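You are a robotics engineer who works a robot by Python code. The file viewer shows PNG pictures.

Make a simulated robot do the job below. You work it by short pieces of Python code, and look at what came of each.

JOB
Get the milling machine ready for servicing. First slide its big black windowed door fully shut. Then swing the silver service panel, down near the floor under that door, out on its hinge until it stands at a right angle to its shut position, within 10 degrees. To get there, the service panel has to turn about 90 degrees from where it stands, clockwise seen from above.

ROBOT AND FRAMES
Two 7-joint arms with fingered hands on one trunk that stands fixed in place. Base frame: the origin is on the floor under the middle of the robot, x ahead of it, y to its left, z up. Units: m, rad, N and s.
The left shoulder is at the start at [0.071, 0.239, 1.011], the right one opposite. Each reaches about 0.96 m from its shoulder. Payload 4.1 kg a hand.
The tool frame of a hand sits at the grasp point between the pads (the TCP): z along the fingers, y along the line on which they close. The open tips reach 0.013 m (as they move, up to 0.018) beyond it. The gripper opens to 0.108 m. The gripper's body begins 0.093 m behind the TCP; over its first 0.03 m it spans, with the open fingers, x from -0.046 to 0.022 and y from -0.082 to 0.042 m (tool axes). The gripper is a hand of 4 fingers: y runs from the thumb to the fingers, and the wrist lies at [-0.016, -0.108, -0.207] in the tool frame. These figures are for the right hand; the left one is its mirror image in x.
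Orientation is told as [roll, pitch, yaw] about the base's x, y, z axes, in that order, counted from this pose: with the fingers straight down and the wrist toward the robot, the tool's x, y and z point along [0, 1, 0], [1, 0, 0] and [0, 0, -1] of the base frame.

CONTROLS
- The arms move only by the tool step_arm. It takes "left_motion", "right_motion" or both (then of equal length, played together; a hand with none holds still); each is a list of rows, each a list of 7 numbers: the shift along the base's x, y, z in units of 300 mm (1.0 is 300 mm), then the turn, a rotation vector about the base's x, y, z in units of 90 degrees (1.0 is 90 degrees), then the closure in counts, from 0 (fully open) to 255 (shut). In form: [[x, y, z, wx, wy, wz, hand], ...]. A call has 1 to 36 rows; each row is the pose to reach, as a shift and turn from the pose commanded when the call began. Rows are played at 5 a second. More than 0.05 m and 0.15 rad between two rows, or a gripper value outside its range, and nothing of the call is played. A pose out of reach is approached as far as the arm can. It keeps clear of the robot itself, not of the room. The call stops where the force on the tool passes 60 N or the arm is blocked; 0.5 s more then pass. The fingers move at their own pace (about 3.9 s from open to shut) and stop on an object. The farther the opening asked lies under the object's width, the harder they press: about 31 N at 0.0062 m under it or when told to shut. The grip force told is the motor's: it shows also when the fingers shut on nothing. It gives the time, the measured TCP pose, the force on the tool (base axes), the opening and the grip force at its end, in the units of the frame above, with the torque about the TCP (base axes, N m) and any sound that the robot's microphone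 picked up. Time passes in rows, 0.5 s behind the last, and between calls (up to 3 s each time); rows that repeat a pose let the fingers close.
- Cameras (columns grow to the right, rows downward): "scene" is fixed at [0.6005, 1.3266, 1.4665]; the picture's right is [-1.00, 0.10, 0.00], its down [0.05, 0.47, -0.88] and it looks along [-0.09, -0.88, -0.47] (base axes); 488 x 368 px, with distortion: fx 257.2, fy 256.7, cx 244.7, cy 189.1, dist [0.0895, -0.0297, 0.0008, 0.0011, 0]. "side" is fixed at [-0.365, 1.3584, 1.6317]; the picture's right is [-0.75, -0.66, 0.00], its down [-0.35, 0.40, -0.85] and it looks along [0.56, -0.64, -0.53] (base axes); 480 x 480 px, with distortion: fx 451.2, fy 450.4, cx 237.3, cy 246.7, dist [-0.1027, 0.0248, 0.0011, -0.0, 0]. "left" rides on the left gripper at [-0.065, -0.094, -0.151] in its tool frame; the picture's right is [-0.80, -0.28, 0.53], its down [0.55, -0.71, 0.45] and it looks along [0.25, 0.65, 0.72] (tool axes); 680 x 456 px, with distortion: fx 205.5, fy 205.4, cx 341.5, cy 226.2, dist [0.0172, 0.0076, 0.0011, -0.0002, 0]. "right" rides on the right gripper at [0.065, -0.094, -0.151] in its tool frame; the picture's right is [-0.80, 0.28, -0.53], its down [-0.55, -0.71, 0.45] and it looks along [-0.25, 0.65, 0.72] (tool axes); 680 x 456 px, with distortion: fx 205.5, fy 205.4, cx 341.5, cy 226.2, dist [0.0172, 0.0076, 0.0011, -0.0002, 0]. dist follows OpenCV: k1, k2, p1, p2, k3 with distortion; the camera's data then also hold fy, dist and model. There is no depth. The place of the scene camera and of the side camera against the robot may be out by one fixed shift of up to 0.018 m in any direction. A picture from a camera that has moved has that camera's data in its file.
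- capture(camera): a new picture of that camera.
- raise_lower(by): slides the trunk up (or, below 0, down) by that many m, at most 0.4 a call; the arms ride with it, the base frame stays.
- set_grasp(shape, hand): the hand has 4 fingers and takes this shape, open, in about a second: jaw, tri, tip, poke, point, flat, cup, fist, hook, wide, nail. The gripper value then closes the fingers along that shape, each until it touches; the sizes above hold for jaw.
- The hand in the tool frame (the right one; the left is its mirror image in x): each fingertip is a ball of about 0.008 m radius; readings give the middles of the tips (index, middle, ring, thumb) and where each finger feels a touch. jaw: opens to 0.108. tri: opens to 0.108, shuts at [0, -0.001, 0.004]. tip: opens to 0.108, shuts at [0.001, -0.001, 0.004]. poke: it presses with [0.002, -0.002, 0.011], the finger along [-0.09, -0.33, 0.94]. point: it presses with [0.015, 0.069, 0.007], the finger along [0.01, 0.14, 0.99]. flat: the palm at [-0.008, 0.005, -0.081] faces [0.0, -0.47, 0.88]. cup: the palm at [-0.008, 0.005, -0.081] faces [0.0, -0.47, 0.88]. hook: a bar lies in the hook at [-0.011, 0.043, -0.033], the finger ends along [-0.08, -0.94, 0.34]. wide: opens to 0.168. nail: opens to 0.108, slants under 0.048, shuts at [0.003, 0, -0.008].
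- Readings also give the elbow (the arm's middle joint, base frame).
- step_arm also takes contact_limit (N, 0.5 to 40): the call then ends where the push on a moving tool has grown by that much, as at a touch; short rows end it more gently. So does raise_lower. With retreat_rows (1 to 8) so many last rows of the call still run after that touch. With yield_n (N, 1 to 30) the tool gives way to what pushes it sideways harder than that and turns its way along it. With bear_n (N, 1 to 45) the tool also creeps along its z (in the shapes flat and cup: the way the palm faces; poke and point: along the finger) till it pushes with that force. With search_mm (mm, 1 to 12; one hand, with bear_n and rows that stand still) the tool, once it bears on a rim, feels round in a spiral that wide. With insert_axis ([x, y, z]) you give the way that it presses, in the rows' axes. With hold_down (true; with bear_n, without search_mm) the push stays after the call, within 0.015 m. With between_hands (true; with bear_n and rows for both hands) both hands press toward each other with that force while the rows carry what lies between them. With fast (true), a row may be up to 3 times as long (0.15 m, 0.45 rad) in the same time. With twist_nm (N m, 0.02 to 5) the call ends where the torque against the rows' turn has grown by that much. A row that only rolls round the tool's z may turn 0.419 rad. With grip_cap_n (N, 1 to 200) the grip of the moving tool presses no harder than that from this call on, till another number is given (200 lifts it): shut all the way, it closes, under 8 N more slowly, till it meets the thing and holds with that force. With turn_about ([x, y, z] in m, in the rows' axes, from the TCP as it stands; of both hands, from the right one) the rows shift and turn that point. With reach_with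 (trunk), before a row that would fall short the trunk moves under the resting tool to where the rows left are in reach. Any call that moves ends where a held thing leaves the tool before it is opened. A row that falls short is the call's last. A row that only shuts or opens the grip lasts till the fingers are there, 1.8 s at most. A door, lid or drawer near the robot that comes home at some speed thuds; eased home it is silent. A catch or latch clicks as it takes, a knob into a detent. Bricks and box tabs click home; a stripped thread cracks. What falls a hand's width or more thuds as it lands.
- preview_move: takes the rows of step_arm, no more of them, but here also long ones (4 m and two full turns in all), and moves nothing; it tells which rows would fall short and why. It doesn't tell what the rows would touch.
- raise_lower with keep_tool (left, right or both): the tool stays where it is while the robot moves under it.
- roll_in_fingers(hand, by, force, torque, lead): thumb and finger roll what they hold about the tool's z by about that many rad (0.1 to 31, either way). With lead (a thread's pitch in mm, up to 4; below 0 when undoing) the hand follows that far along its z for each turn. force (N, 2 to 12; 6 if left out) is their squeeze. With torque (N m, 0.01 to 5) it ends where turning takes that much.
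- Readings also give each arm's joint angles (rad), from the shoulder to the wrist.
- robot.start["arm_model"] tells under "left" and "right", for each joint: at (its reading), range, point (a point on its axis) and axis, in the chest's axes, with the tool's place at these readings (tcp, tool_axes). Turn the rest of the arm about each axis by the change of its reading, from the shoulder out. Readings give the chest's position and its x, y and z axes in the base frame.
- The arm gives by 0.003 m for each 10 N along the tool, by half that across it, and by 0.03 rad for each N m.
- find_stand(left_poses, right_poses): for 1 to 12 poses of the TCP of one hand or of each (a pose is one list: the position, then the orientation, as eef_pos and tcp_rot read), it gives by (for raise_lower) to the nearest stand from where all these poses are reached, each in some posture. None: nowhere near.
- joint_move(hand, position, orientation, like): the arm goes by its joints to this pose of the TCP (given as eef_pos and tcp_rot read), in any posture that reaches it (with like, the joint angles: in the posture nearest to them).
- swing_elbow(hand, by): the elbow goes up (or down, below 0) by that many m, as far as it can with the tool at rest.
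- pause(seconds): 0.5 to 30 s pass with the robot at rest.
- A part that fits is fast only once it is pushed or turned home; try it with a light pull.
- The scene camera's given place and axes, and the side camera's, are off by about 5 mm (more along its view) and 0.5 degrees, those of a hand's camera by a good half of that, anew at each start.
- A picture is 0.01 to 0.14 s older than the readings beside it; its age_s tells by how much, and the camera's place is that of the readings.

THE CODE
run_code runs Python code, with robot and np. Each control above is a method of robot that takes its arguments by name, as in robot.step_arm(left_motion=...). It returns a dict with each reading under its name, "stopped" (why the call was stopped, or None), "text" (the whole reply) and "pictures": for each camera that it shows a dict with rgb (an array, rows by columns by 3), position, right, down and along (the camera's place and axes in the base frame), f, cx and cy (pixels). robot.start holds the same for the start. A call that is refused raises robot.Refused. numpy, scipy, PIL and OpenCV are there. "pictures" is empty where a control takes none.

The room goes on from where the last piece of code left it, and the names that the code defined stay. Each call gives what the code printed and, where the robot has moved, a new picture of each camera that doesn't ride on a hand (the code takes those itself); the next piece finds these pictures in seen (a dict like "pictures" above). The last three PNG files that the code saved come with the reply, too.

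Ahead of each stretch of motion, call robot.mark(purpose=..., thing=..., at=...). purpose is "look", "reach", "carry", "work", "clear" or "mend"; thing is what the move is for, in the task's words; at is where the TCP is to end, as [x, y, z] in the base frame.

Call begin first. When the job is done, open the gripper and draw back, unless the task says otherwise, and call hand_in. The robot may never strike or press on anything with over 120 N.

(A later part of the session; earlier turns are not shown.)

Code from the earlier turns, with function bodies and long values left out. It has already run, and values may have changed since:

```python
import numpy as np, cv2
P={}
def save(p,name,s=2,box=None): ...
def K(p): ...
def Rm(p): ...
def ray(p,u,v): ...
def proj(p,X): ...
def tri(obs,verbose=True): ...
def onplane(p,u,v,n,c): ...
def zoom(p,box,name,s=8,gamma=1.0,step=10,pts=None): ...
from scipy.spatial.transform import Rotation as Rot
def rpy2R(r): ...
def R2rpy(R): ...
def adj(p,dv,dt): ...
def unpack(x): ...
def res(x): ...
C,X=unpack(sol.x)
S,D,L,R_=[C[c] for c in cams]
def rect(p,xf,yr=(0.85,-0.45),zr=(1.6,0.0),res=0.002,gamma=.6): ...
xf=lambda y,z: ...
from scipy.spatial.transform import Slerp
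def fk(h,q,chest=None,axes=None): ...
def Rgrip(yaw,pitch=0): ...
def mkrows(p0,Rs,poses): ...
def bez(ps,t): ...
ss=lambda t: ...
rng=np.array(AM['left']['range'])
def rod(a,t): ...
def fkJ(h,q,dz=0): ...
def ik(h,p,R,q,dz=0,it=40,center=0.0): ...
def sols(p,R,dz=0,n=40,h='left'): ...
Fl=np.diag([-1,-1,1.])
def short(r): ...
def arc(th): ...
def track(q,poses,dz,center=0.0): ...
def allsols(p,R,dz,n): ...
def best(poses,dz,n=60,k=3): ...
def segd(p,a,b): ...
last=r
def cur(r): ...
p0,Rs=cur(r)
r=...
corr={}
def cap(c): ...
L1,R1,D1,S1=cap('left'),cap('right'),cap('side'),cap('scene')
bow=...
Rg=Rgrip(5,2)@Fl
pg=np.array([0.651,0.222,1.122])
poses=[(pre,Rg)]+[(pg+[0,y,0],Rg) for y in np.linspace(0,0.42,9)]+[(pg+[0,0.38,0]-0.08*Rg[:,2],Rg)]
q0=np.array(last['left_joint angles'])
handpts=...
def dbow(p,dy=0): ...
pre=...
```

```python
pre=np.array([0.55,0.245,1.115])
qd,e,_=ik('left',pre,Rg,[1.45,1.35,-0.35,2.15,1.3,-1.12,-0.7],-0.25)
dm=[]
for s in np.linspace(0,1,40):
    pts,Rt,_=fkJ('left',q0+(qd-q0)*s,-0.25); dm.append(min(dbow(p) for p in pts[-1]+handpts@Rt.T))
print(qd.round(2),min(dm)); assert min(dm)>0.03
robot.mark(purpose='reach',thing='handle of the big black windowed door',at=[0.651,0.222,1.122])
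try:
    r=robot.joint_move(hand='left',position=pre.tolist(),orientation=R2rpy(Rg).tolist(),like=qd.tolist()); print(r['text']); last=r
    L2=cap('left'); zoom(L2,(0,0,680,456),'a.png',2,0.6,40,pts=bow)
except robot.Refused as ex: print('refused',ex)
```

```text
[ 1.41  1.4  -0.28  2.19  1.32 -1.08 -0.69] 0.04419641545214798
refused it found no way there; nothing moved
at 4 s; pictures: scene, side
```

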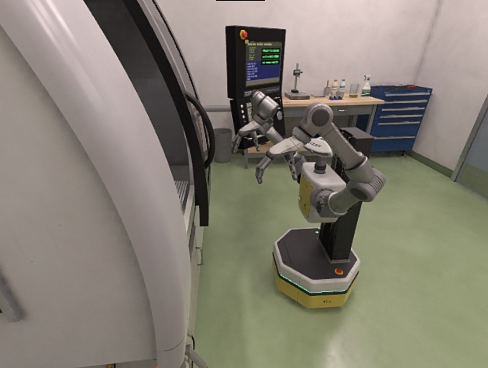

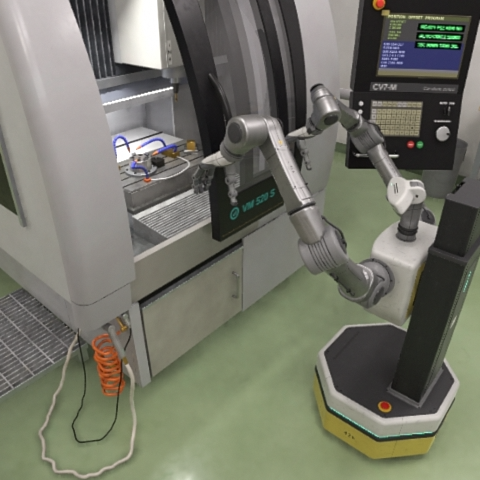

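```python
def jpath(qa,qb,dz=-0.25,n=30):
    T=[fkJ('left',qa+(qb-qa)*s,dz) for s in np.linspace(0,1,n)]
    tc=np.array([t[0][-1] for t in T]); hp_=np.array([t[0][-1]+handpts@t[1].T for t in T])
    return dict(sink=min(tc[0,2],tc[-1,2])-tc[:,2].min(),dev=max(segd(p,tc[0],tc[-1]) for p in tc),tc=tc,hp=hp_,pts=np.array([t[0] for t in T]),length=np.linalg.norm(np.diff(tc,axis=0),axis=1).sum())
def nullwalk(q,p,R,dz=-0.25,step=0.15,n=14):
    out=[q]
    for sg in [1,-1]:
        qq=q.copy();prev=None
        for k in range(n):
            J=fkJ('left',qq,dz)[2];v=np.linalg.svd(J)[2][-1]
            if prev is None: v=v*np.sign(v[2])*sg
            elif v@prev<0: v=-v
            prev=v;qn,e,_=ik('left',p,R,qq+step*v,dz)
            if e>1e-3 or np.abs(qn-qq).max()<0.02:break
            qq=qn
            out=out+[qq] if sg>0 else [qq]+out
    return out
slide=[(pg-0.06*Rg[:,2],Rg)]+[(pg+[0,y,0],Rg) for y in np.linspace(0,0.42,9)]+[(pg+[0,0.38,0]-0.08*Rg[:,2],Rg)]
for pre,Rp in [(np.array([0.55,0.245,1.135]),Rg),(np.array([0.55,0.30,1.13]),Rgrip(12,8)@Fl)]:
  print(pre)
  qd,e,_=ik('left',pre,Rp,[1.45,1.35,-0.35,2.15,1.3,-1.12,-0.7],-0.25)
  for q in nullwalk(qd,pre,Rp,n=9,step=0.2):
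    j=jpath(q0,q);t=track(q,slide,-0.25)
    print(q.round(2),round(j['sink'],3),round(j['dev'],3),round(j['length'],2),round(min(dbow(p) for p in j['hp'].reshape(-1,3)),3),None if t is None else (t[1].min().round(2),t[0][-1].round(2)))
```

```text
[0.55  0.245 1.135]
[ 2.46  1.7  -1.6   2.17  1.42 -0.6  -0.61] 0.033 0.12 0.55 0.04 (np.float64(0.23), array([ 2.3 ,  1.87, -1.51,  1.29,  2.5 , -1.02, -2.04]))
[ 2.33  1.69 -1.45  2.17  1.42 -0.63 -0.61] 0.031 0.115 0.54 0.042 (np.float64(0.3), array([ 2.16,  1.87, -1.37,  1.29,  2.49, -1.02, -2.04]))
[ 2.21  1.69 -1.3   2.17  1.42 -0.66 -0.62] 0.029 0.112 0.52 0.043 (np.float64(0.37), array([ 2.02,  1.86, -1.22,  1.29,  2.48, -1.03, -2.03]))
[ 2.08  1.68 -1.15  2.17  1.42 -0.7  -0.63] 0.028 0.109 0.51 0.043 (np.float64(0.39), array([ 1.88,  1.86, -1.06,  1.29,  2.47, -1.03, -2.02]))
[ 1.96  1.66 -1.    2.16  1.42 -0.74 -0.64] 0.028 0.106 0.5 0.044 (np.float64(0.39), array([ 1.72,  1.86, -0.89,  1.29,  2.46, -1.04, -2.01]))
[ 1.84  1.63 -0.85  2.16  1.41 -0.79 -0.65] 0.029 0.105 0.49 0.045 (np.float64(0.39), array([ 1.56,  1.85, -0.71,  1.29,  2.44, -1.05, -1.99]))
[ 1.73  1.59 -0.7   2.15  1.4  -0.85 -0.66] 0.032 0.104 0.49 0.045 (np.float64(0.4), array([ 1.39,  1.83, -0.52,  1.29,  2.41, -1.06, -1.97]))
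[ 1.63  1.54 -0.56  2.15  1.39 -0.92 -0.68] 0.037 0.105 0.49 0.045 (np.float64(0.4), array([ 1.23,  1.81, -0.31,  1.29,  2.35, -1.08, -1.94]))
[ 1.54  1.47 -0.42  2.14  1.37 -1.01 -0.69] 0.044 0.108 0.5 0.045 (np.float64(0.41), array([ 1.1 ,  1.75, -0.1 ,  1.29,  2.25, -1.12, -1.89]))
[ 1.48  1.38 -0.3   2.14  1.34 -1.12 -0.72] 0.053 0.113 0.51 0.045 (np.float64(0.41), array([ 1.04,  1.67,  0.08,  1.31,  2.11, -1.2 , -1.82]))
[ 1.45  1.28 -0.19  2.14  1.31 -1.23 -0.75] 0.064 0.12 0.53 0.044 (np.float64(0.42), array([ 1.05,  1.57,  0.21,  1.33,  1.96, -1.29, -1.76]))
[ 1.43  1.17 -0.1   2.13  1.26 -1.36 -0.78] 0.076 0.128 0.55 0.043 (np.float64(0.42), array([ 1.1 ,  1.47,  0.3 ,  1.34,  1.83, -1.4 , -1.72]))
[ 1.43  1.05 -0.02  2.13  1.22 -1.48 -0.82] 0.089 0.137 0.57 0.041 (np.float64(0.43), array([ 1.16,  1.38,  0.39,  1.35,  1.7 , -1.5 , -1.7 ]))
[ 1.45  0.94  0.06  2.13  1.16 -1.61 -0.87] 0.101 0.147 0.6 0.039 (np.float64(0.4), array([ 1.22,  1.29,  0.46,  1.35,  1.58, -1.61, -1.69]))
[ 1.47  0.82  0.13  2.12  1.1  -1.73 -0.92] 0.112 0.156 0.62 0.037 (np.float64(0.3), array([ 1.29,  1.22,  0.53,  1.36,  1.47, -1.71, -1.7 ]))
[ 1.5   0.71  0.2   2.12  1.03 -1.84 -0.98] 0.121 0.164 0.65 0.036 (np.float64(0.2), array([ 1.35,  1.15,  0.59,  1.36,  1.37, -1.81, -1.71]))
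[ 1.54  0.6   0.26  2.11  0.96 -1.95 -1.05] 0.129 0.171 0.67 0.035 (np.float64(0.12), array([ 1.42,  1.09,  0.65,  1.35,  1.26, -1.89, -1.74]))
[ 1.55  0.58  0.28  2.11  0.93 -1.98 -1.06] 0.131 0.173 0.68 0.034 (np.float64(0.1), array([ 1.44,  1.07,  0.66,  1.35,  1.24, -1.91, -1.74]))
[0.55 0.3  1.13]
[ 2.52  1.73 -1.62  2.11  1.54 -0.76 -0.67] 0.039 0.107 0.49 0.056 (np.float64(0.22), array([ 2.31,  1.87, -1.53,  1.29,  2.5 , -1.02, -2.05]))
[ 2.39  1.73 -1.47  2.11  1.54 -0.79 -0.67] 0.036 0.103 0.48 0.056 (np.float64(0.29), array([ 2.18,  1.87, -1.39,  1.29,  2.49, -1.02, -2.04]))
[ 2.26  1.72 -1.32  2.11  1.54 -0.82 -0.68] 0.033 0.099 0.47 0.056 (np.float64(0.36), array([ 2.04,  1.87, -1.24,  1.29,  2.48, -1.03, -2.03]))
[ 2.13  1.71 -1.17  2.11  1.53 -0.85 -0.68] 0.032 0.096 0.46 0.056 (np.float64(0.39), array([ 1.9 ,  1.86, -1.08,  1.29,  2.47, -1.03, -2.02]))
[ 2.    1.7  -1.02  2.11  1.52 -0.88 -0.68] 0.031 0.093 0.44 0.056 (np.float64(0.39), array([ 1.74,  1.86, -0.91,  1.29,  2.46, -1.04, -2.01]))
[ 1.88  1.68 -0.87  2.1   1.52 -0.92 -0.68] 0.031 0.091 0.44 0.056 (np.float64(0.39), array([ 1.58,  1.85, -0.73,  1.29,  2.44, -1.05, -1.99]))
[ 1.76  1.65 -0.72  2.1   1.5  -0.97 -0.69] 0.032 0.09 0.43 0.056 (np.float64(0.4), array([ 1.41,  1.84, -0.53,  1.29,  2.41, -1.06, -1.97]))
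[ 1.66  1.6  -0.57  2.09  1.48 -1.04 -0.69] 0.035 0.091 0.43 0.056 (np.float64(0.4), array([ 1.24,  1.81, -0.32,  1.29,  2.36, -1.08, -1.94]))
[ 1.56  1.54 -0.43  2.08  1.45 -1.11 -0.7 ] 0.04 0.093 0.43 0.056 (np.float64(0.41), array([ 1.1 ,  1.76, -0.1 ,  1.29,  2.26, -1.12, -1.89]))
[ 1.5   1.46 -0.3   2.08  1.42 -1.21 -0.71] 0.048 0.097 0.44 0.056 (np.float64(0.41), array([ 1.04,  1.67,  0.08,  1.31,  2.11, -1.2 , -1.82]))
[ 1.45  1.36 -0.19  2.08  1.37 -1.32 -0.73] 0.058 0.104 0.46 0.056 (np.float64(0.42), array([ 1.05,  1.57,  0.2 ,  1.33,  1.97, -1.29, -1.77]))
[ 1.44  1.26 -0.09  2.07  1.32 -1.44 -0.76] 0.069 0.112 0.48 0.056 (np.float64(0.42), array([ 1.09,  1.48,  0.3 ,  1.34,  1.84, -1.39, -1.73]))
[ 1.44  1.14 -0.01  2.07  1.27 -1.57 -0.79] 0.081 0.121 0.51 0.056 (np.float64(0.43), array([ 1.15,  1.39,  0.38,  1.35,  1.71, -1.5 , -1.7 ]))
[ 1.45  1.03  0.07  2.07  1.2  -1.69 -0.83] 0.092 0.13 0.53 0.056 (np.float64(0.41), array([ 1.21,  1.3 ,  0.45,  1.35,  1.6 , -1.6 , -1.69]))
[ 1.47  0.92  0.14  2.06  1.14 -1.81 -0.88] 0.103 0.14 0.56 0.056 (np.float64(0.31), array([ 1.28,  1.23,  0.52,  1.36,  1.49, -1.7 , -1.7 ]))
[ 1.51  0.81  0.21  2.06  1.06 -1.93 -0.94] 0.112 0.148 0.59 0.056 (np.float64(0.22), array([ 1.34,  1.16,  0.58,  1.36,  1.38, -1.79, -1.71]))
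[ 1.52  0.76  0.24  2.05  1.02 -1.98 -0.97] 0.116 0.152 0.6 0.056 (np.float64(0.18), array([ 1.37,  1.13,  0.61,  1.36,  1.34, -1.83, -1.72]))
at 4 s; pictures: none, as the robot has not moved
```

```python
pre=np.array([0.555,0.255,1.132]); Rp=Rgrip(7,4)@Fl
qd,e,_=ik('left',pre,Rp,[1.68,1.58,-0.62,2.13,1.42,-0.93,-0.68],-0.25)
j=jpath(q0,qd); print(qd.round(2),j['sink'],j['dev'],min(dbow(p) for p in j['hp'].reshape(-1,3)))
robot.mark(purpose='reach',thing='handle of the big black windowed door',at=[0.651,0.222,1.122])
try:
    r=robot.joint_move(hand='left',position=pre.tolist(),orientation=R2rpy(Rp).tolist(),like=qd.tolist()); print(r['text']); last=r
    L2=cap('left'); zoom(L2,(0,0,680,456),'a.png',2,0.6,40,pts=bow)
except robot.Refused as ex: print('refused',ex)
```

```text
[ 1.68  1.56 -0.63  2.13  1.41 -0.93 -0.66] 0.03750992240424322 0.10450309442133066 0.04463826747931363
refused it found no way there; nothing moved
at 4 s; pictures: scene, side
```

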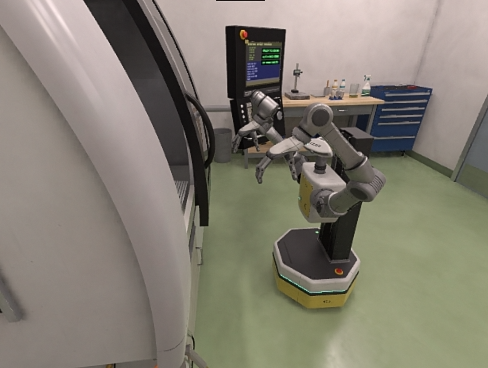

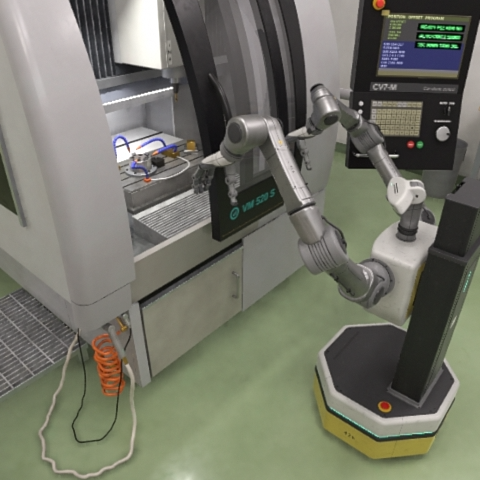

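```python
robot.mark(purpose='reach',thing='handle of the big black windowed door',at=[0.651,0.222,1.122])
done=False
for pre,Rp in [([0.55,0.29,1.145],Rgrip(10,6)@Fl),([0.535,0.33,1.15],Rgrip(12,10)@Fl),([0.52,0.38,1.15],Rgrip(15,15)@Fl)]:
  for like in [[1.68,1.58,-0.62,2.13,1.42,-0.93,-0.68],[2.0,1.7,-1.02,2.11,1.52,-0.88,-0.68]]:
    pre=np.array(pre)
    qd,e,_=ik('left',pre,Rp,like,-0.25)
    j=jpath(q0,qd); print(qd.round(2),j['sink'],j['dev'],min(dbow(p) for p in j['hp'].reshape(-1,3)),R2rpy(Rp))
    try:
        r=robot.joint_move(hand='left',position=pre.tolist(),orientation=R2rpy(Rp).tolist(),like=qd.tolist()); print(r['text']); last=r; done=True
        L2=cap('left'); zoom(L2,(0,0,680,456),'a.png',2,0.6,40,pts=bow); break
    except robot.Refused as ex: print('refused',ex)
  if done: break
```

```text
[ 1.71  1.6  -0.62  2.07  1.49 -1.   -0.72] 0.030734381024640767 0.0927169380972461 0.05621977457930975 [ 1.46607657  0.         -1.3962634 ]
refused it found no way there; nothing moved
[ 2.01  1.68 -1.01  2.08  1.53 -0.86 -0.71] 0.02698488669140975 0.0950772835403108 0.05578287601600132 [ 1.46607657  0.         -1.3962634 ]
refused it found no way there; nothing moved
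[ 1.74  1.65 -0.61  2.    1.63 -1.07 -0.8 ] 0.023160885221924055 0.07452971643988318 0.08077516414629574 [ 1.3962634   0.         -1.36135682]
refused it found no way there; nothing moved
[ 2.05  1.72 -0.99  2.01  1.68 -0.96 -0.8 ] 0.02202026630608822 0.07776605120265127 0.08077516576104052 [ 1.3962634   0.         -1.36135682]
refused it found no way there; nothing moved
[ 1.76  1.7  -0.59  1.91  1.74 -1.18 -0.86] 0.018390585670706727 0.06226545841146677 0.12033240369450181 [ 1.30899694e+00  2.22044605e-16 -1.30899694e+00]
refused it found no way there; nothing moved
[ 2.08  1.76 -0.98  1.92  1.79 -1.09 -0.88] 0.01962677673567592 0.07054822885579295 0.12033240867046331 [ 1.30899694e+00  2.22044605e-16 -1.30899694e+00]
refused it found no way there; nothing moved
at 4 s; pictures: scene, side
```

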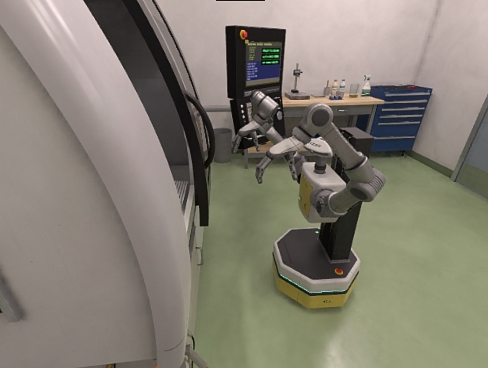

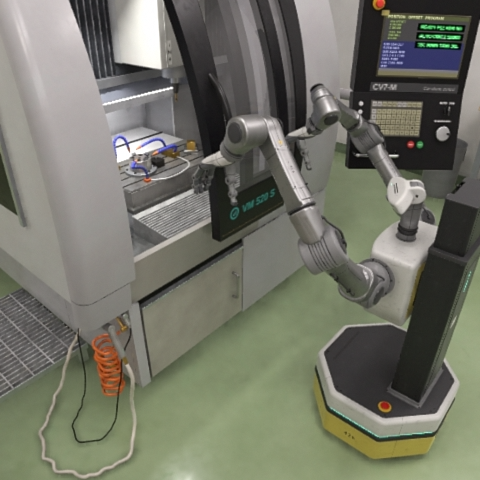

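```python
def track2(q,poses,dz=-0.25,center=0.0):
    Q=[];E=[];PT=[]
    for pz in poses:
        q,e,pts=ik('left',np.array(pz[0]),pz[1],q,dz,25,center);Q.append(q);E.append(e);PT.append(pts)
    Q=np.array(Q);return Q,np.minimum(Q-rng[:,0],rng[:,1]-Q),np.array(PT),np.array(E)
def rbez(Rs_,t):
    Rs_=[Rot.from_matrix(R) for R in Rs_]
    while len(Rs_)>1: Rs_=[Rot.from_rotvec(t*(b*a.inv()).as_rotvec())*a for a,b in zip(Rs_[:-1],Rs_[1:])]
    return Rs_[0].as_matrix()
def seg(ps,Rs_,n,g0=0,g1=0,ease=ss): return [(bez(ps,ease(t)),rbez(Rs_,ease(t)),g0+(g1-g0)*t) for t in np.linspace(0,1,n+1)[1:]]
Rz=lambda a:Rot.from_euler('z',a,degrees=True).as_matrix()
p0,Rs=cur(last)
def whole(yaw,pitch,zg,midp,midyaw,n=(24,10,3,30,18),travel=0.38):
    Rg=Rgrip(yaw,pitch)@Fl; pg=np.array([0.651,0.222,zg]); pre=pg-0.06*Rg[:,2]
    A=seg([p0,[0.52,0.45,1.10],pre+[-0.03,0.04,0],pre],[Rs,Rg],n[0])+[(pg,Rg,0)]
    pe=pg+[0,travel,0]
    B=seg([pg,pe],[Rg,Rg],n[1]); pb=pe-0.08*Rg[:,2]
    Cc=seg([pe,pb],[Rg,Rg],n[2])
    R1=Rgrip(-5,15); p1=arc(0)-0.07*R1[:,2]
    Dd=seg([pb,[0.52,0.58,0.85],[0.56,0.2,0.42],p1],[Rg,Rgrip(midyaw,midp)@Rz(90),R1],n[3])+[(arc(0),R1,0)]
    E=[(arc(th),Rgrip(-5-65*th/90,15),0) for th in np.linspace(0,90,n[4]+1)[1:]]
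    return A,B,Cc,Dd,E
print((Rgrip(0,0)@Rz(90)).round(2))
for yaw,pitch,zg in [(10,0,1.115),(15,0,1.115),(5,0,1.11)]:
  for midp,midyaw in [(0,0),(30,0),(60,0),(-20,0)]:
    W=whole(yaw,pitch,zg,midp,midyaw); Q,M,PT,E=track2(q0,sum(W,[])); idx=np.cumsum([len(w) for w in W])
    r=robot.preview_move(left_motion=mkrows(p0,Rs,sum(whole(yaw,pitch,zg,midp,midyaw,(8,2,1,14,9)),[])))
    print(yaw,pitch,zg,midp,midyaw,[M[a:b].min().round(2) for a,b in zip(np.r_[0,idx[:-1]],idx)],E.max().round(3),Q[idx[1]-1].round(2),Q[idx[3]-1].round(2),'\n     ',short(r)[:150])
```

```text
[[ 0.  0.  1.]
 [ 1.  0.  0.]
 [-0.  1.  0.]]
10 0 1.115 0 0 [np.float64(0.17), np.float64(0.05), np.float64(0.13), np.float64(0.03), np.float64(0.22)] 0.008 [-0.29  2.45 -0.2   1.09  1.01  1.    0.  ] [ 0.73  0.05 -0.87  1.03  2.37  1.43 -0.08] 
      every row is in reach
10 0 1.115 30 0 [np.float64(0.17), np.float64(0.05), np.float64(0.13), np.float64(0.03), np.float64(0.22)] 0.051 [-0.29  2.45 -0.2   1.09  1.01  1.    0.  ] [ 0.69  0.02 -0.77  1.05  2.27  1.39 -0.13] 
      every row is in reach
10 0 1.115 60 0 [np.float64(0.17), np.float64(0.05), np.float64(0.13), np.float64(0.03), np.float64(0.03)] 1.084 [-0.29  2.45 -0.2   1.09  1.01  1.    0.  ] [-1.12  2.54  1.19  2.17  2.83  1.98  0.62] 
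      row 25, 26, 27, 28, 29, 31, 32, 33, 34, 35, 36 (row 25: joint 7 at its end (1 is at the shoulder); short by 0.006 m and 0.035 rad; another posture of 
10 0 1.115 -20 0 [np.float64(0.17), np.float64(0.05), np.float64(0.13), np.float64(0.09), np.float64(0.22)] 0.0 [-0.29  2.45 -0.2   1.09  1.01  1.    0.  ] [ 0.73  0.05 -0.86  1.03  2.36  1.43 -0.08] 
      every row is in reach
15 0 1.115 0 0 [np.float64(0.14), np.float64(0.03), np.float64(0.06), np.float64(0.03), np.float64(0.22)] 0.017 [-0.2   2.49 -0.27  1.21  1.05  0.87 -0.05] [ 0.73  0.04 -0.85  1.03  2.35  1.43 -0.09] 
      every row is in reach
15 0 1.115 30 0 [np.float64(0.14), np.float64(0.03), np.float64(0.06), np.float64(0.03), np.float64(0.23)] 0.051 [-0.2   2.49 -0.27  1.21  1.05  0.87 -0.05] [ 0.65 -0.01 -0.69  1.06  2.2   1.35 -0.17] 
      every row is in reach
15 0 1.115 60 0 [np.float64(0.14), np.float64(0.03), np.float64(0.06), np.float64(0.03), np.float64(0.03)] 1.084 [-0.2   2.49 -0.27  1.21  1.05  0.87 -0.05] [-1.12  2.54  1.19  2.17  2.83  1.98  0.62] 
      row 25, 26, 27, 28, 29, 31, 32, 33, 34, 35, 36 (row 25: joint 7 at its end (1 is at the shoulder); short by 0.006 m and 0.035 rad; another posture of 
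15 0 1.115 -20 0 [np.float64(0.14), np.float64(0.03), np.float64(0.06), np.float64(0.06), np.float64(0.22)] 0.0 [-0.2   2.49 -0.27  1.21  1.05  0.87 -0.05] [ 0.73  0.04 -0.86  1.03  2.36  1.43 -0.08] 
      every row is in reach
5 0 1.11 0 0 [np.float64(0.19), np.float64(0.1), np.float64(0.18), np.float64(0.03), np.float64(0.22)] 0.0 [-0.42  2.42 -0.1   0.97  0.98  1.13  0.04] [ 0.74  0.05 -0.88  1.03  2.38  1.44 -0.07] 
      every row is in reach
5 0 1.11 30 0 [np.float64(0.19), np.float64(0.1), np.float64(0.18), np.float64(0.03), np.float64(0.22)] 0.05 [-0.42  2.42 -0.1   0.97  0.98  1.13  0.04] [ 0.72  0.04 -0.85  1.04  2.35  1.42 -0.09] 
      every row is in reach
5 0 1.11 60 0 [np.float64(0.19), np.float64(0.1), np.float64(0.18), np.float64(0.03), np.float64(0.03)] 1.084 [-0.42  2.42 -0.1   0.97  0.98  1.13  0.04] [-1.12  2.54  1.19  2.17  2.83  1.98  0.62] 
      row 25, 26, 27, 28, 29, 31, 32, 33, 34, 35, 36 (row 25: joint 7 at its end (1 is at the shoulder); short by 0.006 m and 0.035 rad; another posture of 
5 0 1.11 -20 0 [np.float64(0.19), np.float64(0.1), np.float64(0.18), np.float64(0.09), np.float64(0.22)] 0.0 [-0.42  2.42 -0.1   0.97  0.98  1.13  0.04] [ 0.73  0.05 -0.86  1.03  2.36  1.43 -0.08] 
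      every row is in reach
at 4 s; pictures: scene, side
```

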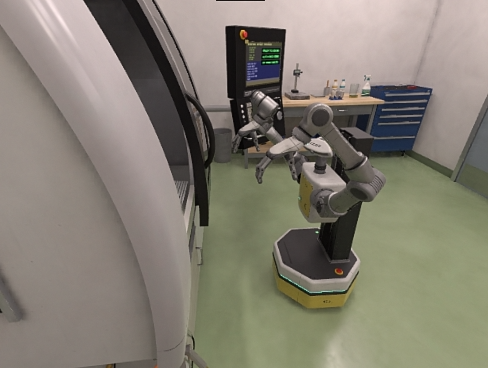

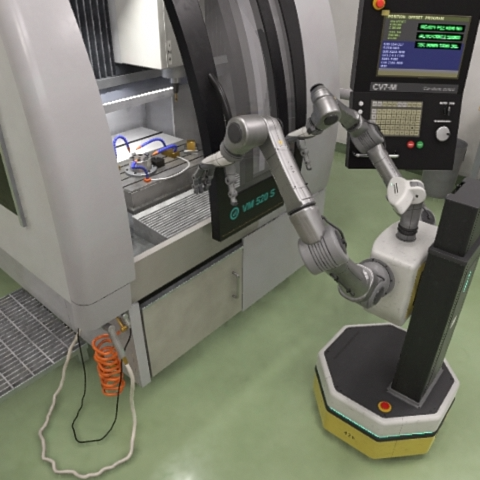

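```python
Rg=Rgrip(5,0)@Fl; pg=np.array([0.651,0.222,1.113]); pre=pg-0.06*Rg[:,2]
cmd=[p0.copy(),Rs.copy()]
def check(poses):
    pp,RR=cmd;a=b=0
    for p,R,g in poses:
        a=max(a,np.linalg.norm(p-pp));b=max(b,Rot.from_matrix(R@RR.T).magnitude());pp,RR=p,R
    return round(a,3),round(b,3)
def brief(r):
    for k,v in r.items():
        if k in('text','pictures','chest axes') or k.startswith('right_'): continue
        print(k,':',v)
def go(poses,**kw):
    global last,cmd
    r=robot.step_arm(left_motion=mkrows(cmd[0],cmd[1],poses),**kw); last=r
    if r['stopped'] or 'yield_n' in kw: cmd=list(cur(r))
    else: cmd=[np.array(poses[-1][0]),poses[-1][1]]
    brief(r); return r
A=seg([p0,[0.52,0.45,1.10],pre+[-0.03,0.04,0],pre],[Rs,Rg],22,0,75); print(check(A))
print(min(dbow(p+R@h) for p,R,g in A for h in handpts))
robot.mark(purpose='reach',thing='handle of the big black windowed door',at=pg.tolist())
r=go(A)
L2=cap('left'); zoom(L2,(0,0,680,456),'a.png',2,0.6,40,pts=np.vstack([bow,pg]))
```

```text
(np.float64(0.028), 0.139)
0.02578002510222606
stopped : None
time_s : 9.2
left_eef_pos : [0.5906, 0.2146, 1.1125]
left_tcp_rot : [1.569, -0.008, -1.49]
left_wrist_force : [0.3, -0.4, 0.2]
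left_moment : [-0.02, 0.01, 0.0]
left_width : 0.0785
left_gripper_force : 0.2
left_shape : jaw
left_fingertips : [[-0.009, 0.0458, 0.0033], [0.0101, 0.046, 0.0039], [0.0267, 0.0461, 0.0004], [0.0048, -0.046, 0.003]]
left_joint angles : [-0.215, 2.288, 0.817, 2.035, 1.089, -0.255, -0.234]
left_elbow : [0.125, 0.5136, 1.022]
left joints allow a turn about the tool's z of : [0.0, 0.0]
trunk travel left (down, up) : [-0.268, 0.672]
chest position : [0.0025, 0.0008, 0.7608]
at 9 s; pictures: scene, side, a.png
```

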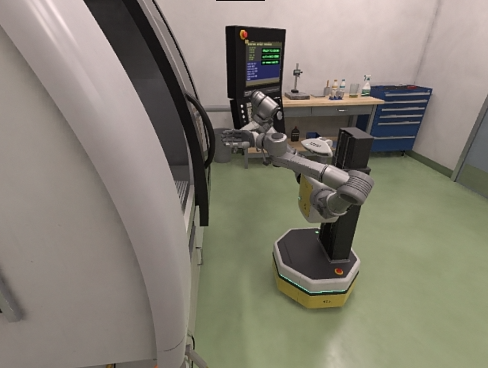

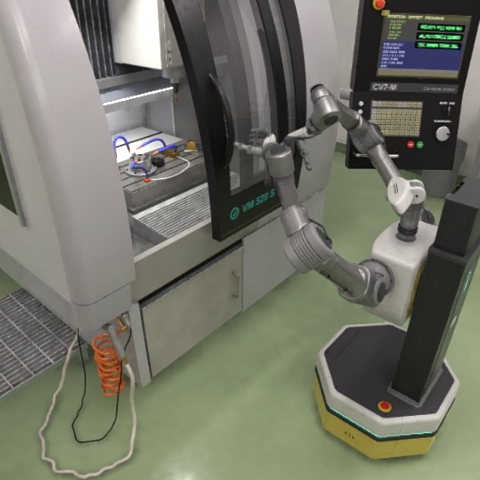

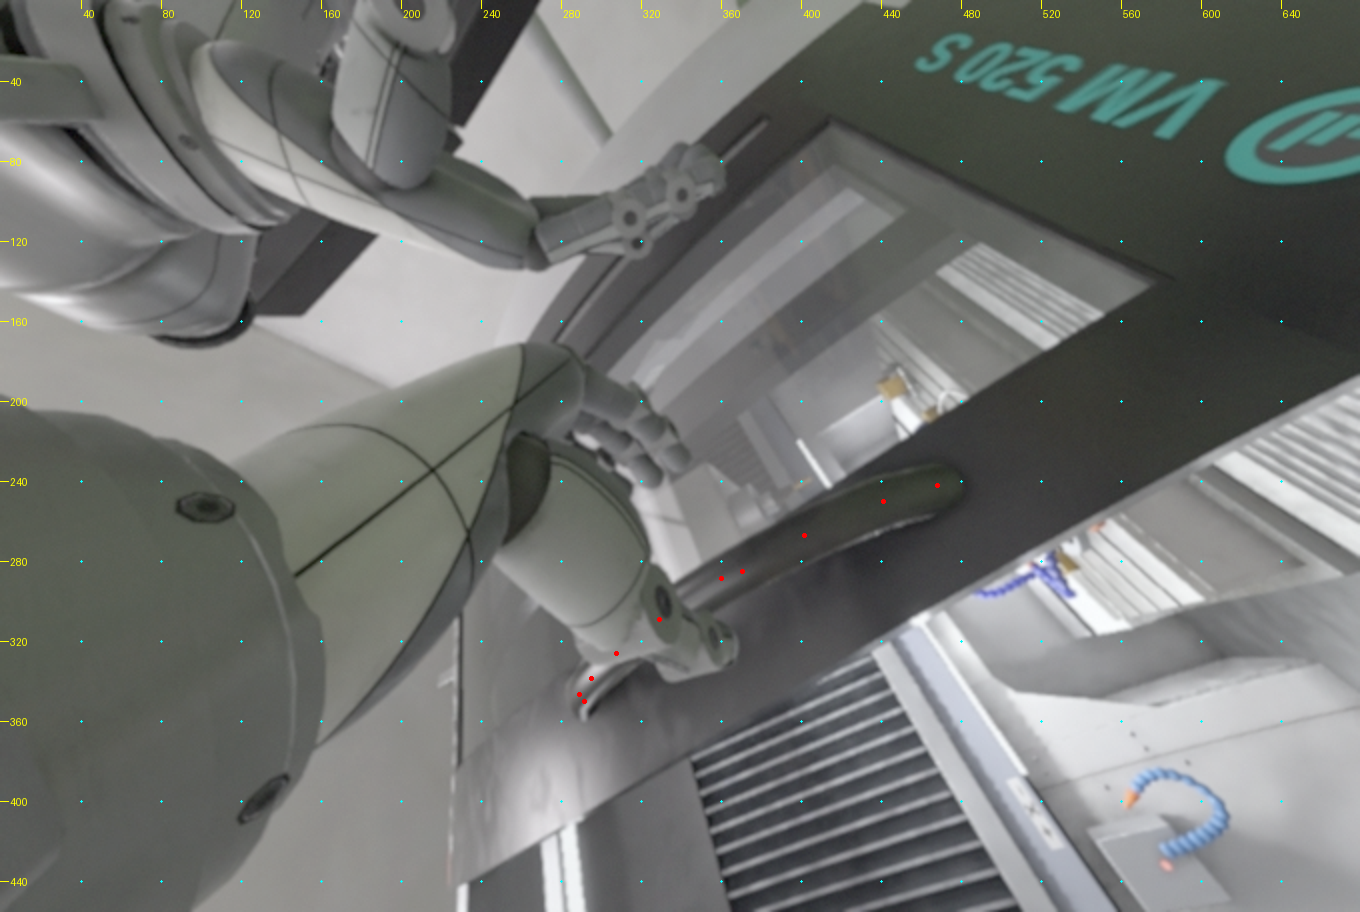

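```python
pg=np.array([0.651,0.2225,1.113])
robot.mark(purpose='reach',thing='handle of the big black windowed door',at=pg.tolist())
A=seg([cmd[0],pg],[Rg,Rg],6,75,105)+[(pg,Rg,255)]*2
print(check(A)); r=go(A)
L3=cap('left'); zoom(L3,(200,120,560,400),'a.png',3,0.6,40,pts=bow)
```

```text
(np.float64(0.014), 0.0)
stopped : None
time_s : 13.5
left_eef_pos : [0.6533, 0.2222, 1.1135]
left_tcp_rot : [1.57, -0.004, -1.485]
left_wrist_force : [8.8, -0.3, 4.2]
left_mean force : [6.52, -1.02, 2.29]
left_moment : [-0.01, -0.04, 0.03]
left_width : 0.015
left_gripper_force : 31.2
left_shape : jaw
left_fingertips : [[-0.0071, 0.0132, 0.005], [0.0091, 0.0138, 0.0043], [0.0268, 0.017, 0.0008], [0.0008, -0.017, 0.0017]]
left_touch : [[-0.0068, 0.0093, 0.0011], [0.0089, 0.0099, 0.0013], [0.027, 0.0119, -0.001], [0.0003, -0.0136, -0.0014]]
left_joint angles : [-0.377, 2.382, 0.84, 1.859, 1.012, -0.127, -0.194]
left_elbow : [0.1575, 0.4903, 1.0374]
left joints allow a turn about the tool's z of : [0.0, 0.0]
trunk travel left (down, up) : [-0.268, 0.672]
chest position : [0.0028, 0.0012, 0.7617]
at 13 s; pictures: scene, side, a.png
```

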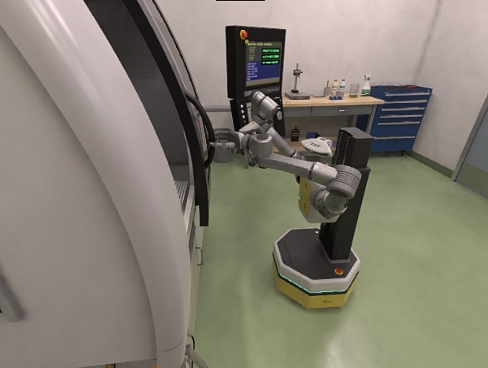

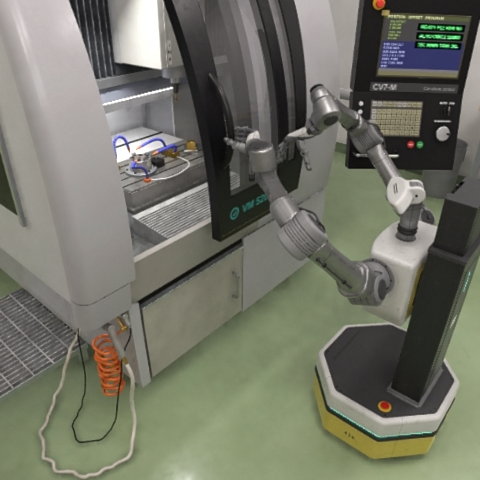

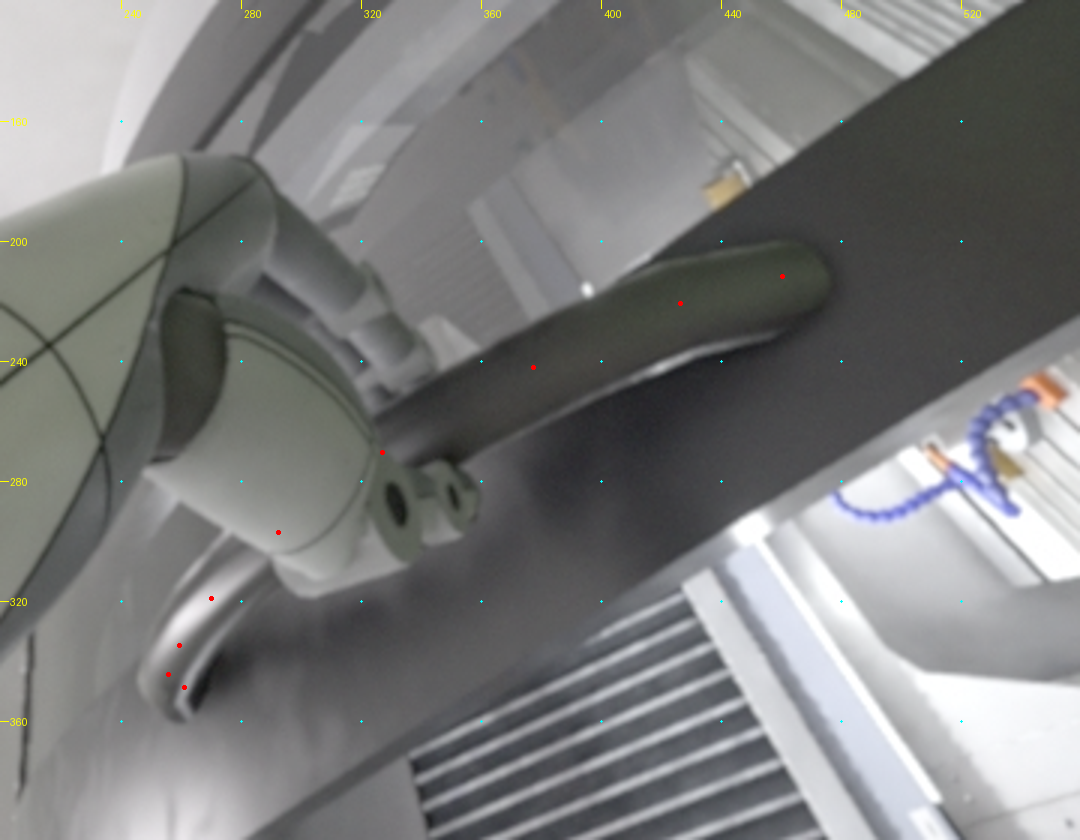

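```python
pe=pg+[0.002,0.29,0]
robot.mark(purpose='work',thing='big black windowed door',at=(pg+[0,0.35,0]).tolist())
A=seg([pg,pe],[Rg,Rg],24,255,255); print(check(A))
r=go(A,yield_n=14)
L4=cap('left'); zoom(L4,(0,0,680,456),'a.png',2,0.6,40)
R4=cap('right'); zoom(R4,(0,0,680,456),'b.png',2,0.6,40)
```

```text
(np.float64(0.018), 0.0)
stopped : None
time_s : 18.8
left_eef_pos : [0.6549, 0.5056, 1.1133]
left_tcp_rot : [1.567, -0.005, -1.49]
left_wrist_force : [7.1, -10.3, 1.7]
left_moment : [0.01, 0.04, 0.02]
left_width : 0.0139
left_gripper_force : 30.8
left_shape : jaw
left_fingertips : [[-0.0091, 0.0147, 0.0052], [0.0094, 0.0168, 0.0046], [0.0279, 0.0197, 0.0001], [-0.0001, -0.0136, 0.0003]]
left_touch : [[-0.0091, 0.0144, -0.0007], [0.0091, 0.0123, 0.0011], [0.028, 0.0148, -0.0012], [0.0004, -0.0089, -0.0018]]
left_joint angles : [-0.112, 2.409, -0.082, 1.344, 0.853, 0.81, 0.016]
left_elbow : [0.118, 0.499, 1.0393]
left joints allow a turn about the tool's z of : [3.84, -0.698]
trunk travel left (down, up) : [-0.268, 0.672]
chest position : [0.0036, 0.0001, 0.7609]
at 19 s; pictures: scene, side, a.png, b.png
```

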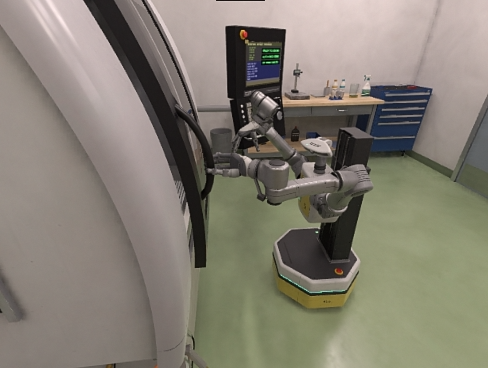

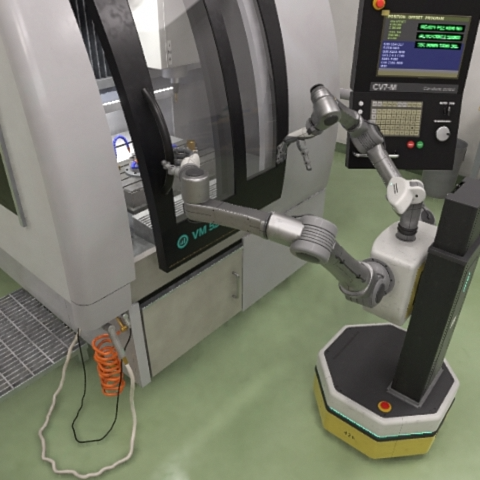

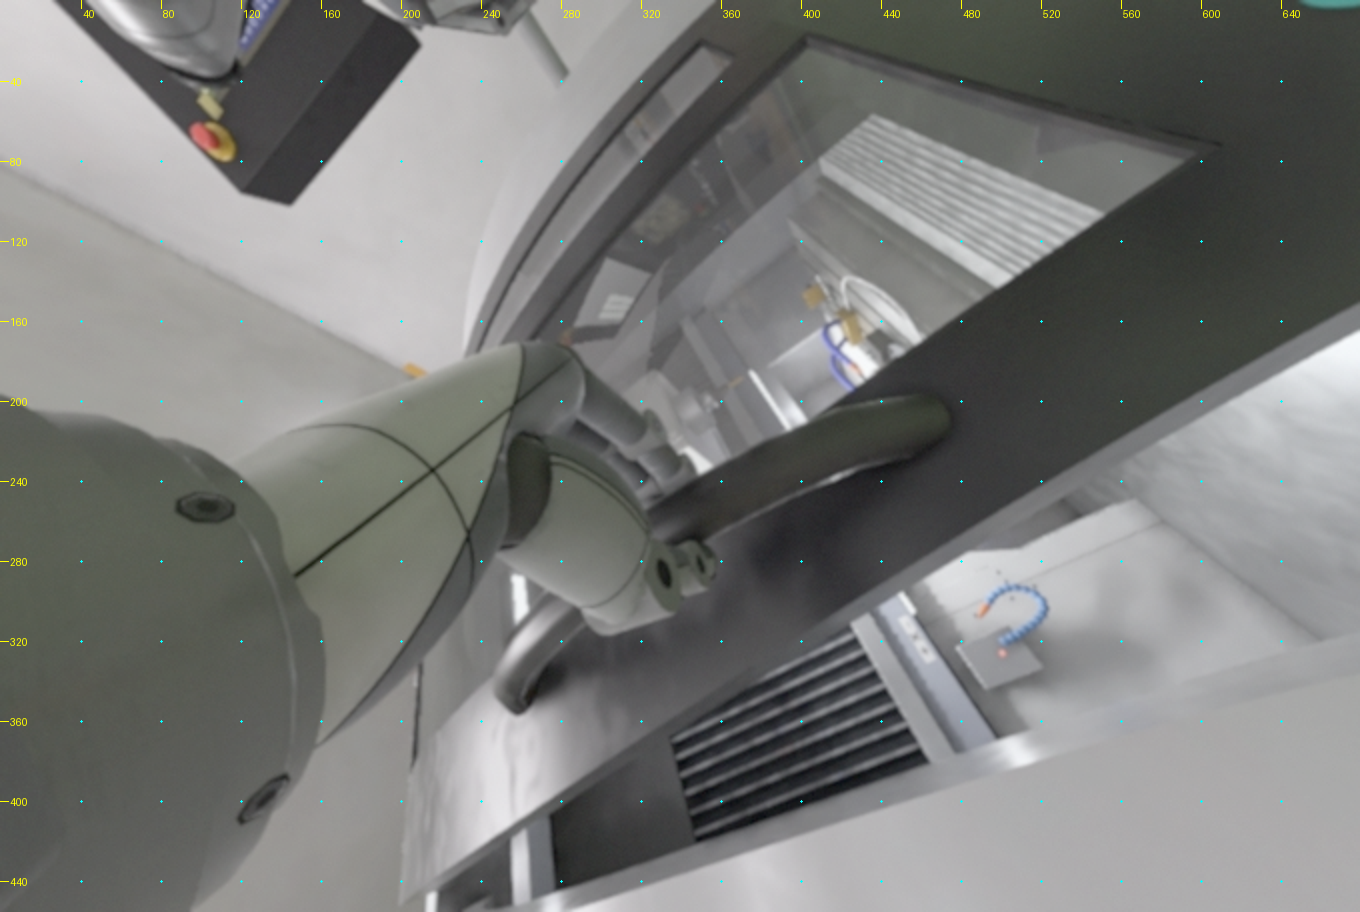

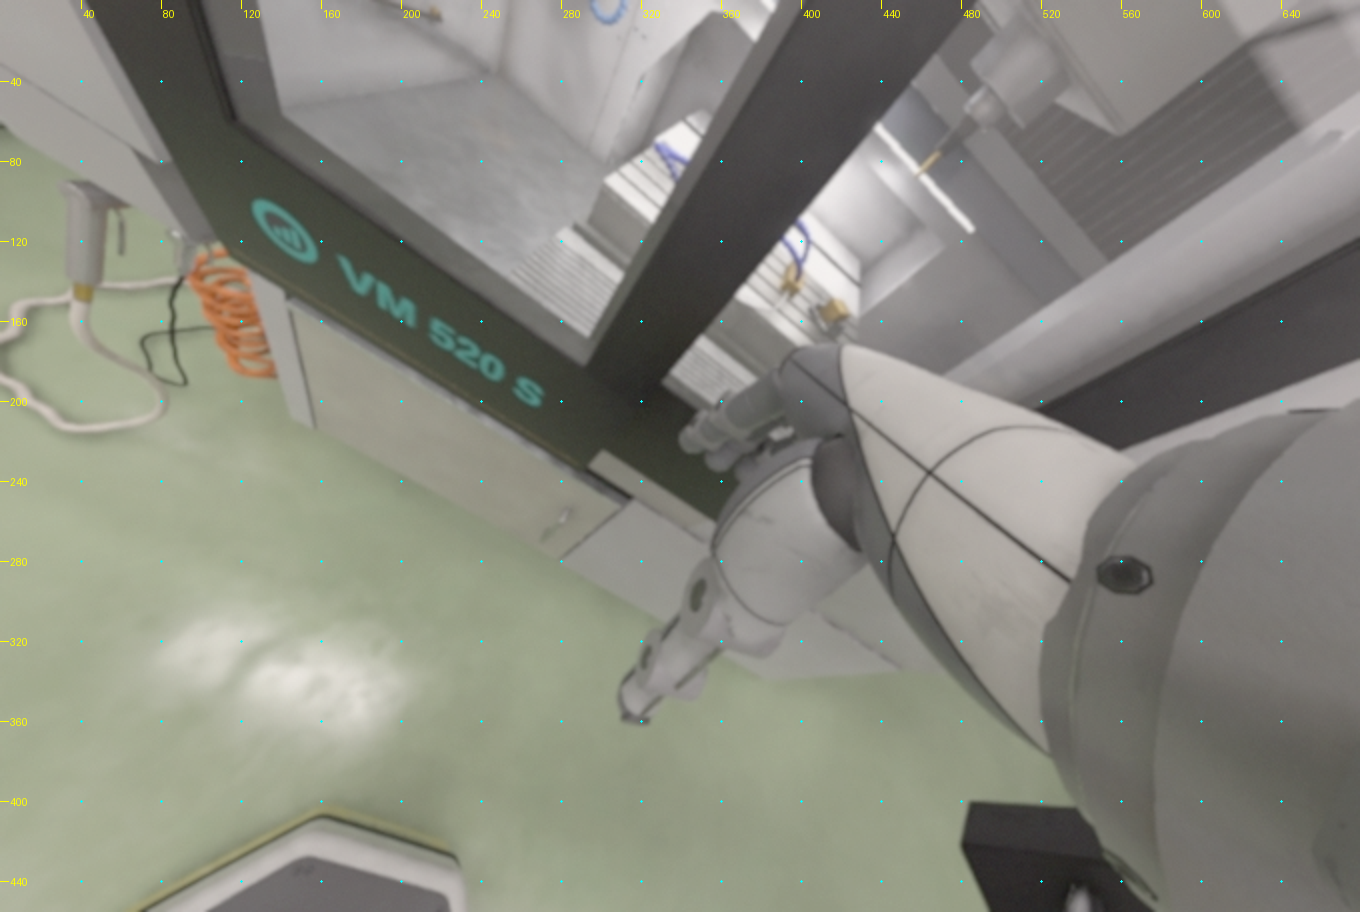

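```python
rows=[[0,d/0.3,0,0,0,0,255] for d in np.arange(1,19)*0.01]
r=robot.preview_move(left_motion=rows); print(r['text'])
r=robot.preview_move(left_motion=[[0,0,0,0,0,0,255]]); print(r['text'])
pc,Rc=cur(last); print((pc+np.array(last['left_fingertips'])@Rc.T).round(4))
D4=cap('side'); rect(D4,xf,yr=(0.85,0.1),zr=(1.6,0.6),res=0.0013).save('a.png'); rect(L4,lambda y,z:xf(y,z)+0.045,yr=(0.85,0.3),zr=(1.6,0.6),res=0.0013).save('b.png')
```

```text
left hand would fall short: row 15, 16, 17, 18 (row 15: joint 2 at its end (1 is at the shoulder); short by 0.009 m and 0.0 rad; the last pose is in reach with the trunk moved by 0.05 m; with reach_with the robot looks for a place from which the rows are in reach)
left fingertips at the last pose, as now bent (base frame): [[0.658, 0.677, 1.103], [0.659, 0.676, 1.121], [0.655, 0.671, 1.14], [0.652, 0.705, 1.112]]
every row is in reach
left fingertips at the last pose, as now bent (base frame): [[0.658, 0.497, 1.103], [0.659, 0.496, 1.121], [0.655, 0.491, 1.14], [0.652, 0.525, 1.112]]
[[0.6612 0.4913 1.1043]
 [0.6609 0.4893 1.1228]
 [0.6567 0.4861 1.1413]
 [0.6541 0.5192 1.1131]]
at 19 s; pictures: scene, side, a.png, b.png
```

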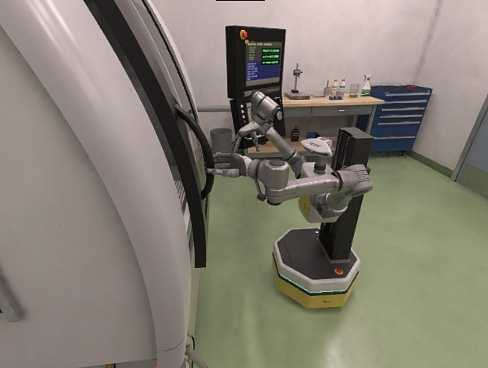

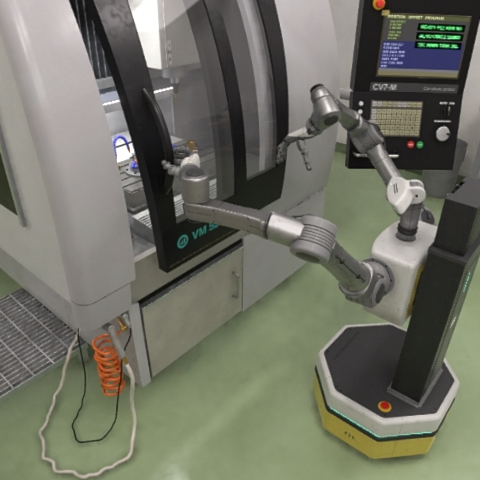

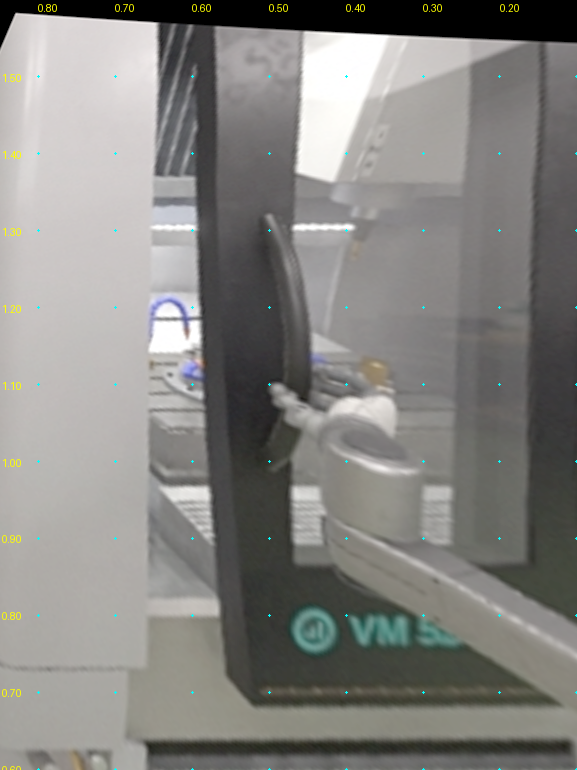

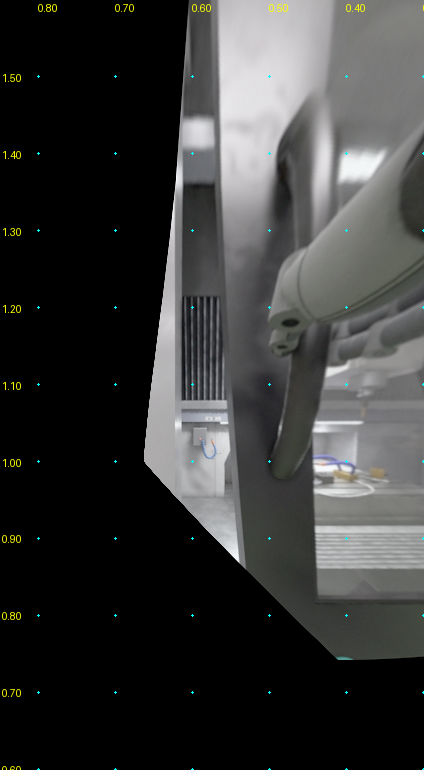

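```python
robot.mark(purpose='work',thing='big black windowed door',at=[0.654,0.61,1.113])
rows=[[0.008*d/0.3,d/0.3,0,0,0,0,255] for d in np.arange(1,28)*0.005]
r=robot.step_arm(left_motion=rows,contact_limit=16); last=r; brief(r)
L5=cap('left'); zoom(L5,(0,0,680,456),'a.png',2,0.6,40)
D5=cap('side'); rect(D5,xf,yr=(0.85,-0.4),zr=(1.6,0.6),res=0.0013).save('b.png')
```

```text
stopped : stopped in row 27 (left hand): the force on the tool changed by as much as was asked; the commanded pose now lies on the row's line, as far along as the tool got
time_s : 24.9
left_eef_pos : [0.664, 0.629, 1.1151]
left_tcp_rot : [1.561, 0.0, -1.488]
left_wrist_force : [14.8, -9.8, 8.2]
left_moment : [-0.78, 0.0, 0.29]
left_width : 0.0129
left_gripper_force : 31.3
left_shape : jaw
left_fingertips : [[-0.017, 0.0124, 0.0044], [0.0101, 0.0078, 0.0016], [0.027, 0.0158, -0.0008], [-0.0016, -0.0056, -0.0013]]
left_touch : [[-0.0195, 0.0183, -0.0131], [0.0114, 0.0106, -0.0061], [0.0282, 0.0144, -0.0072], [-0.0018, -0.0066, -0.0108]]
left_joint angles : [-0.744, 2.438, 0.073, 0.6, 1.009, 1.292, 0.185]
left_elbow : [0.221, 0.5068, 0.989]
left joints allow a turn about the tool's z of : [0.175, -1.92]
trunk travel left (down, up) : [-0.269, 0.671]
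chest position : [0.0039, 0.0006, 0.7619]
heard : click
stopped in row 27 (left hand) : the force on the tool changed by as much as was asked; the commanded pose now lies on the row's line, as far along as the tool got
at 25 s; pictures: scene, side, a.png, b.png
```

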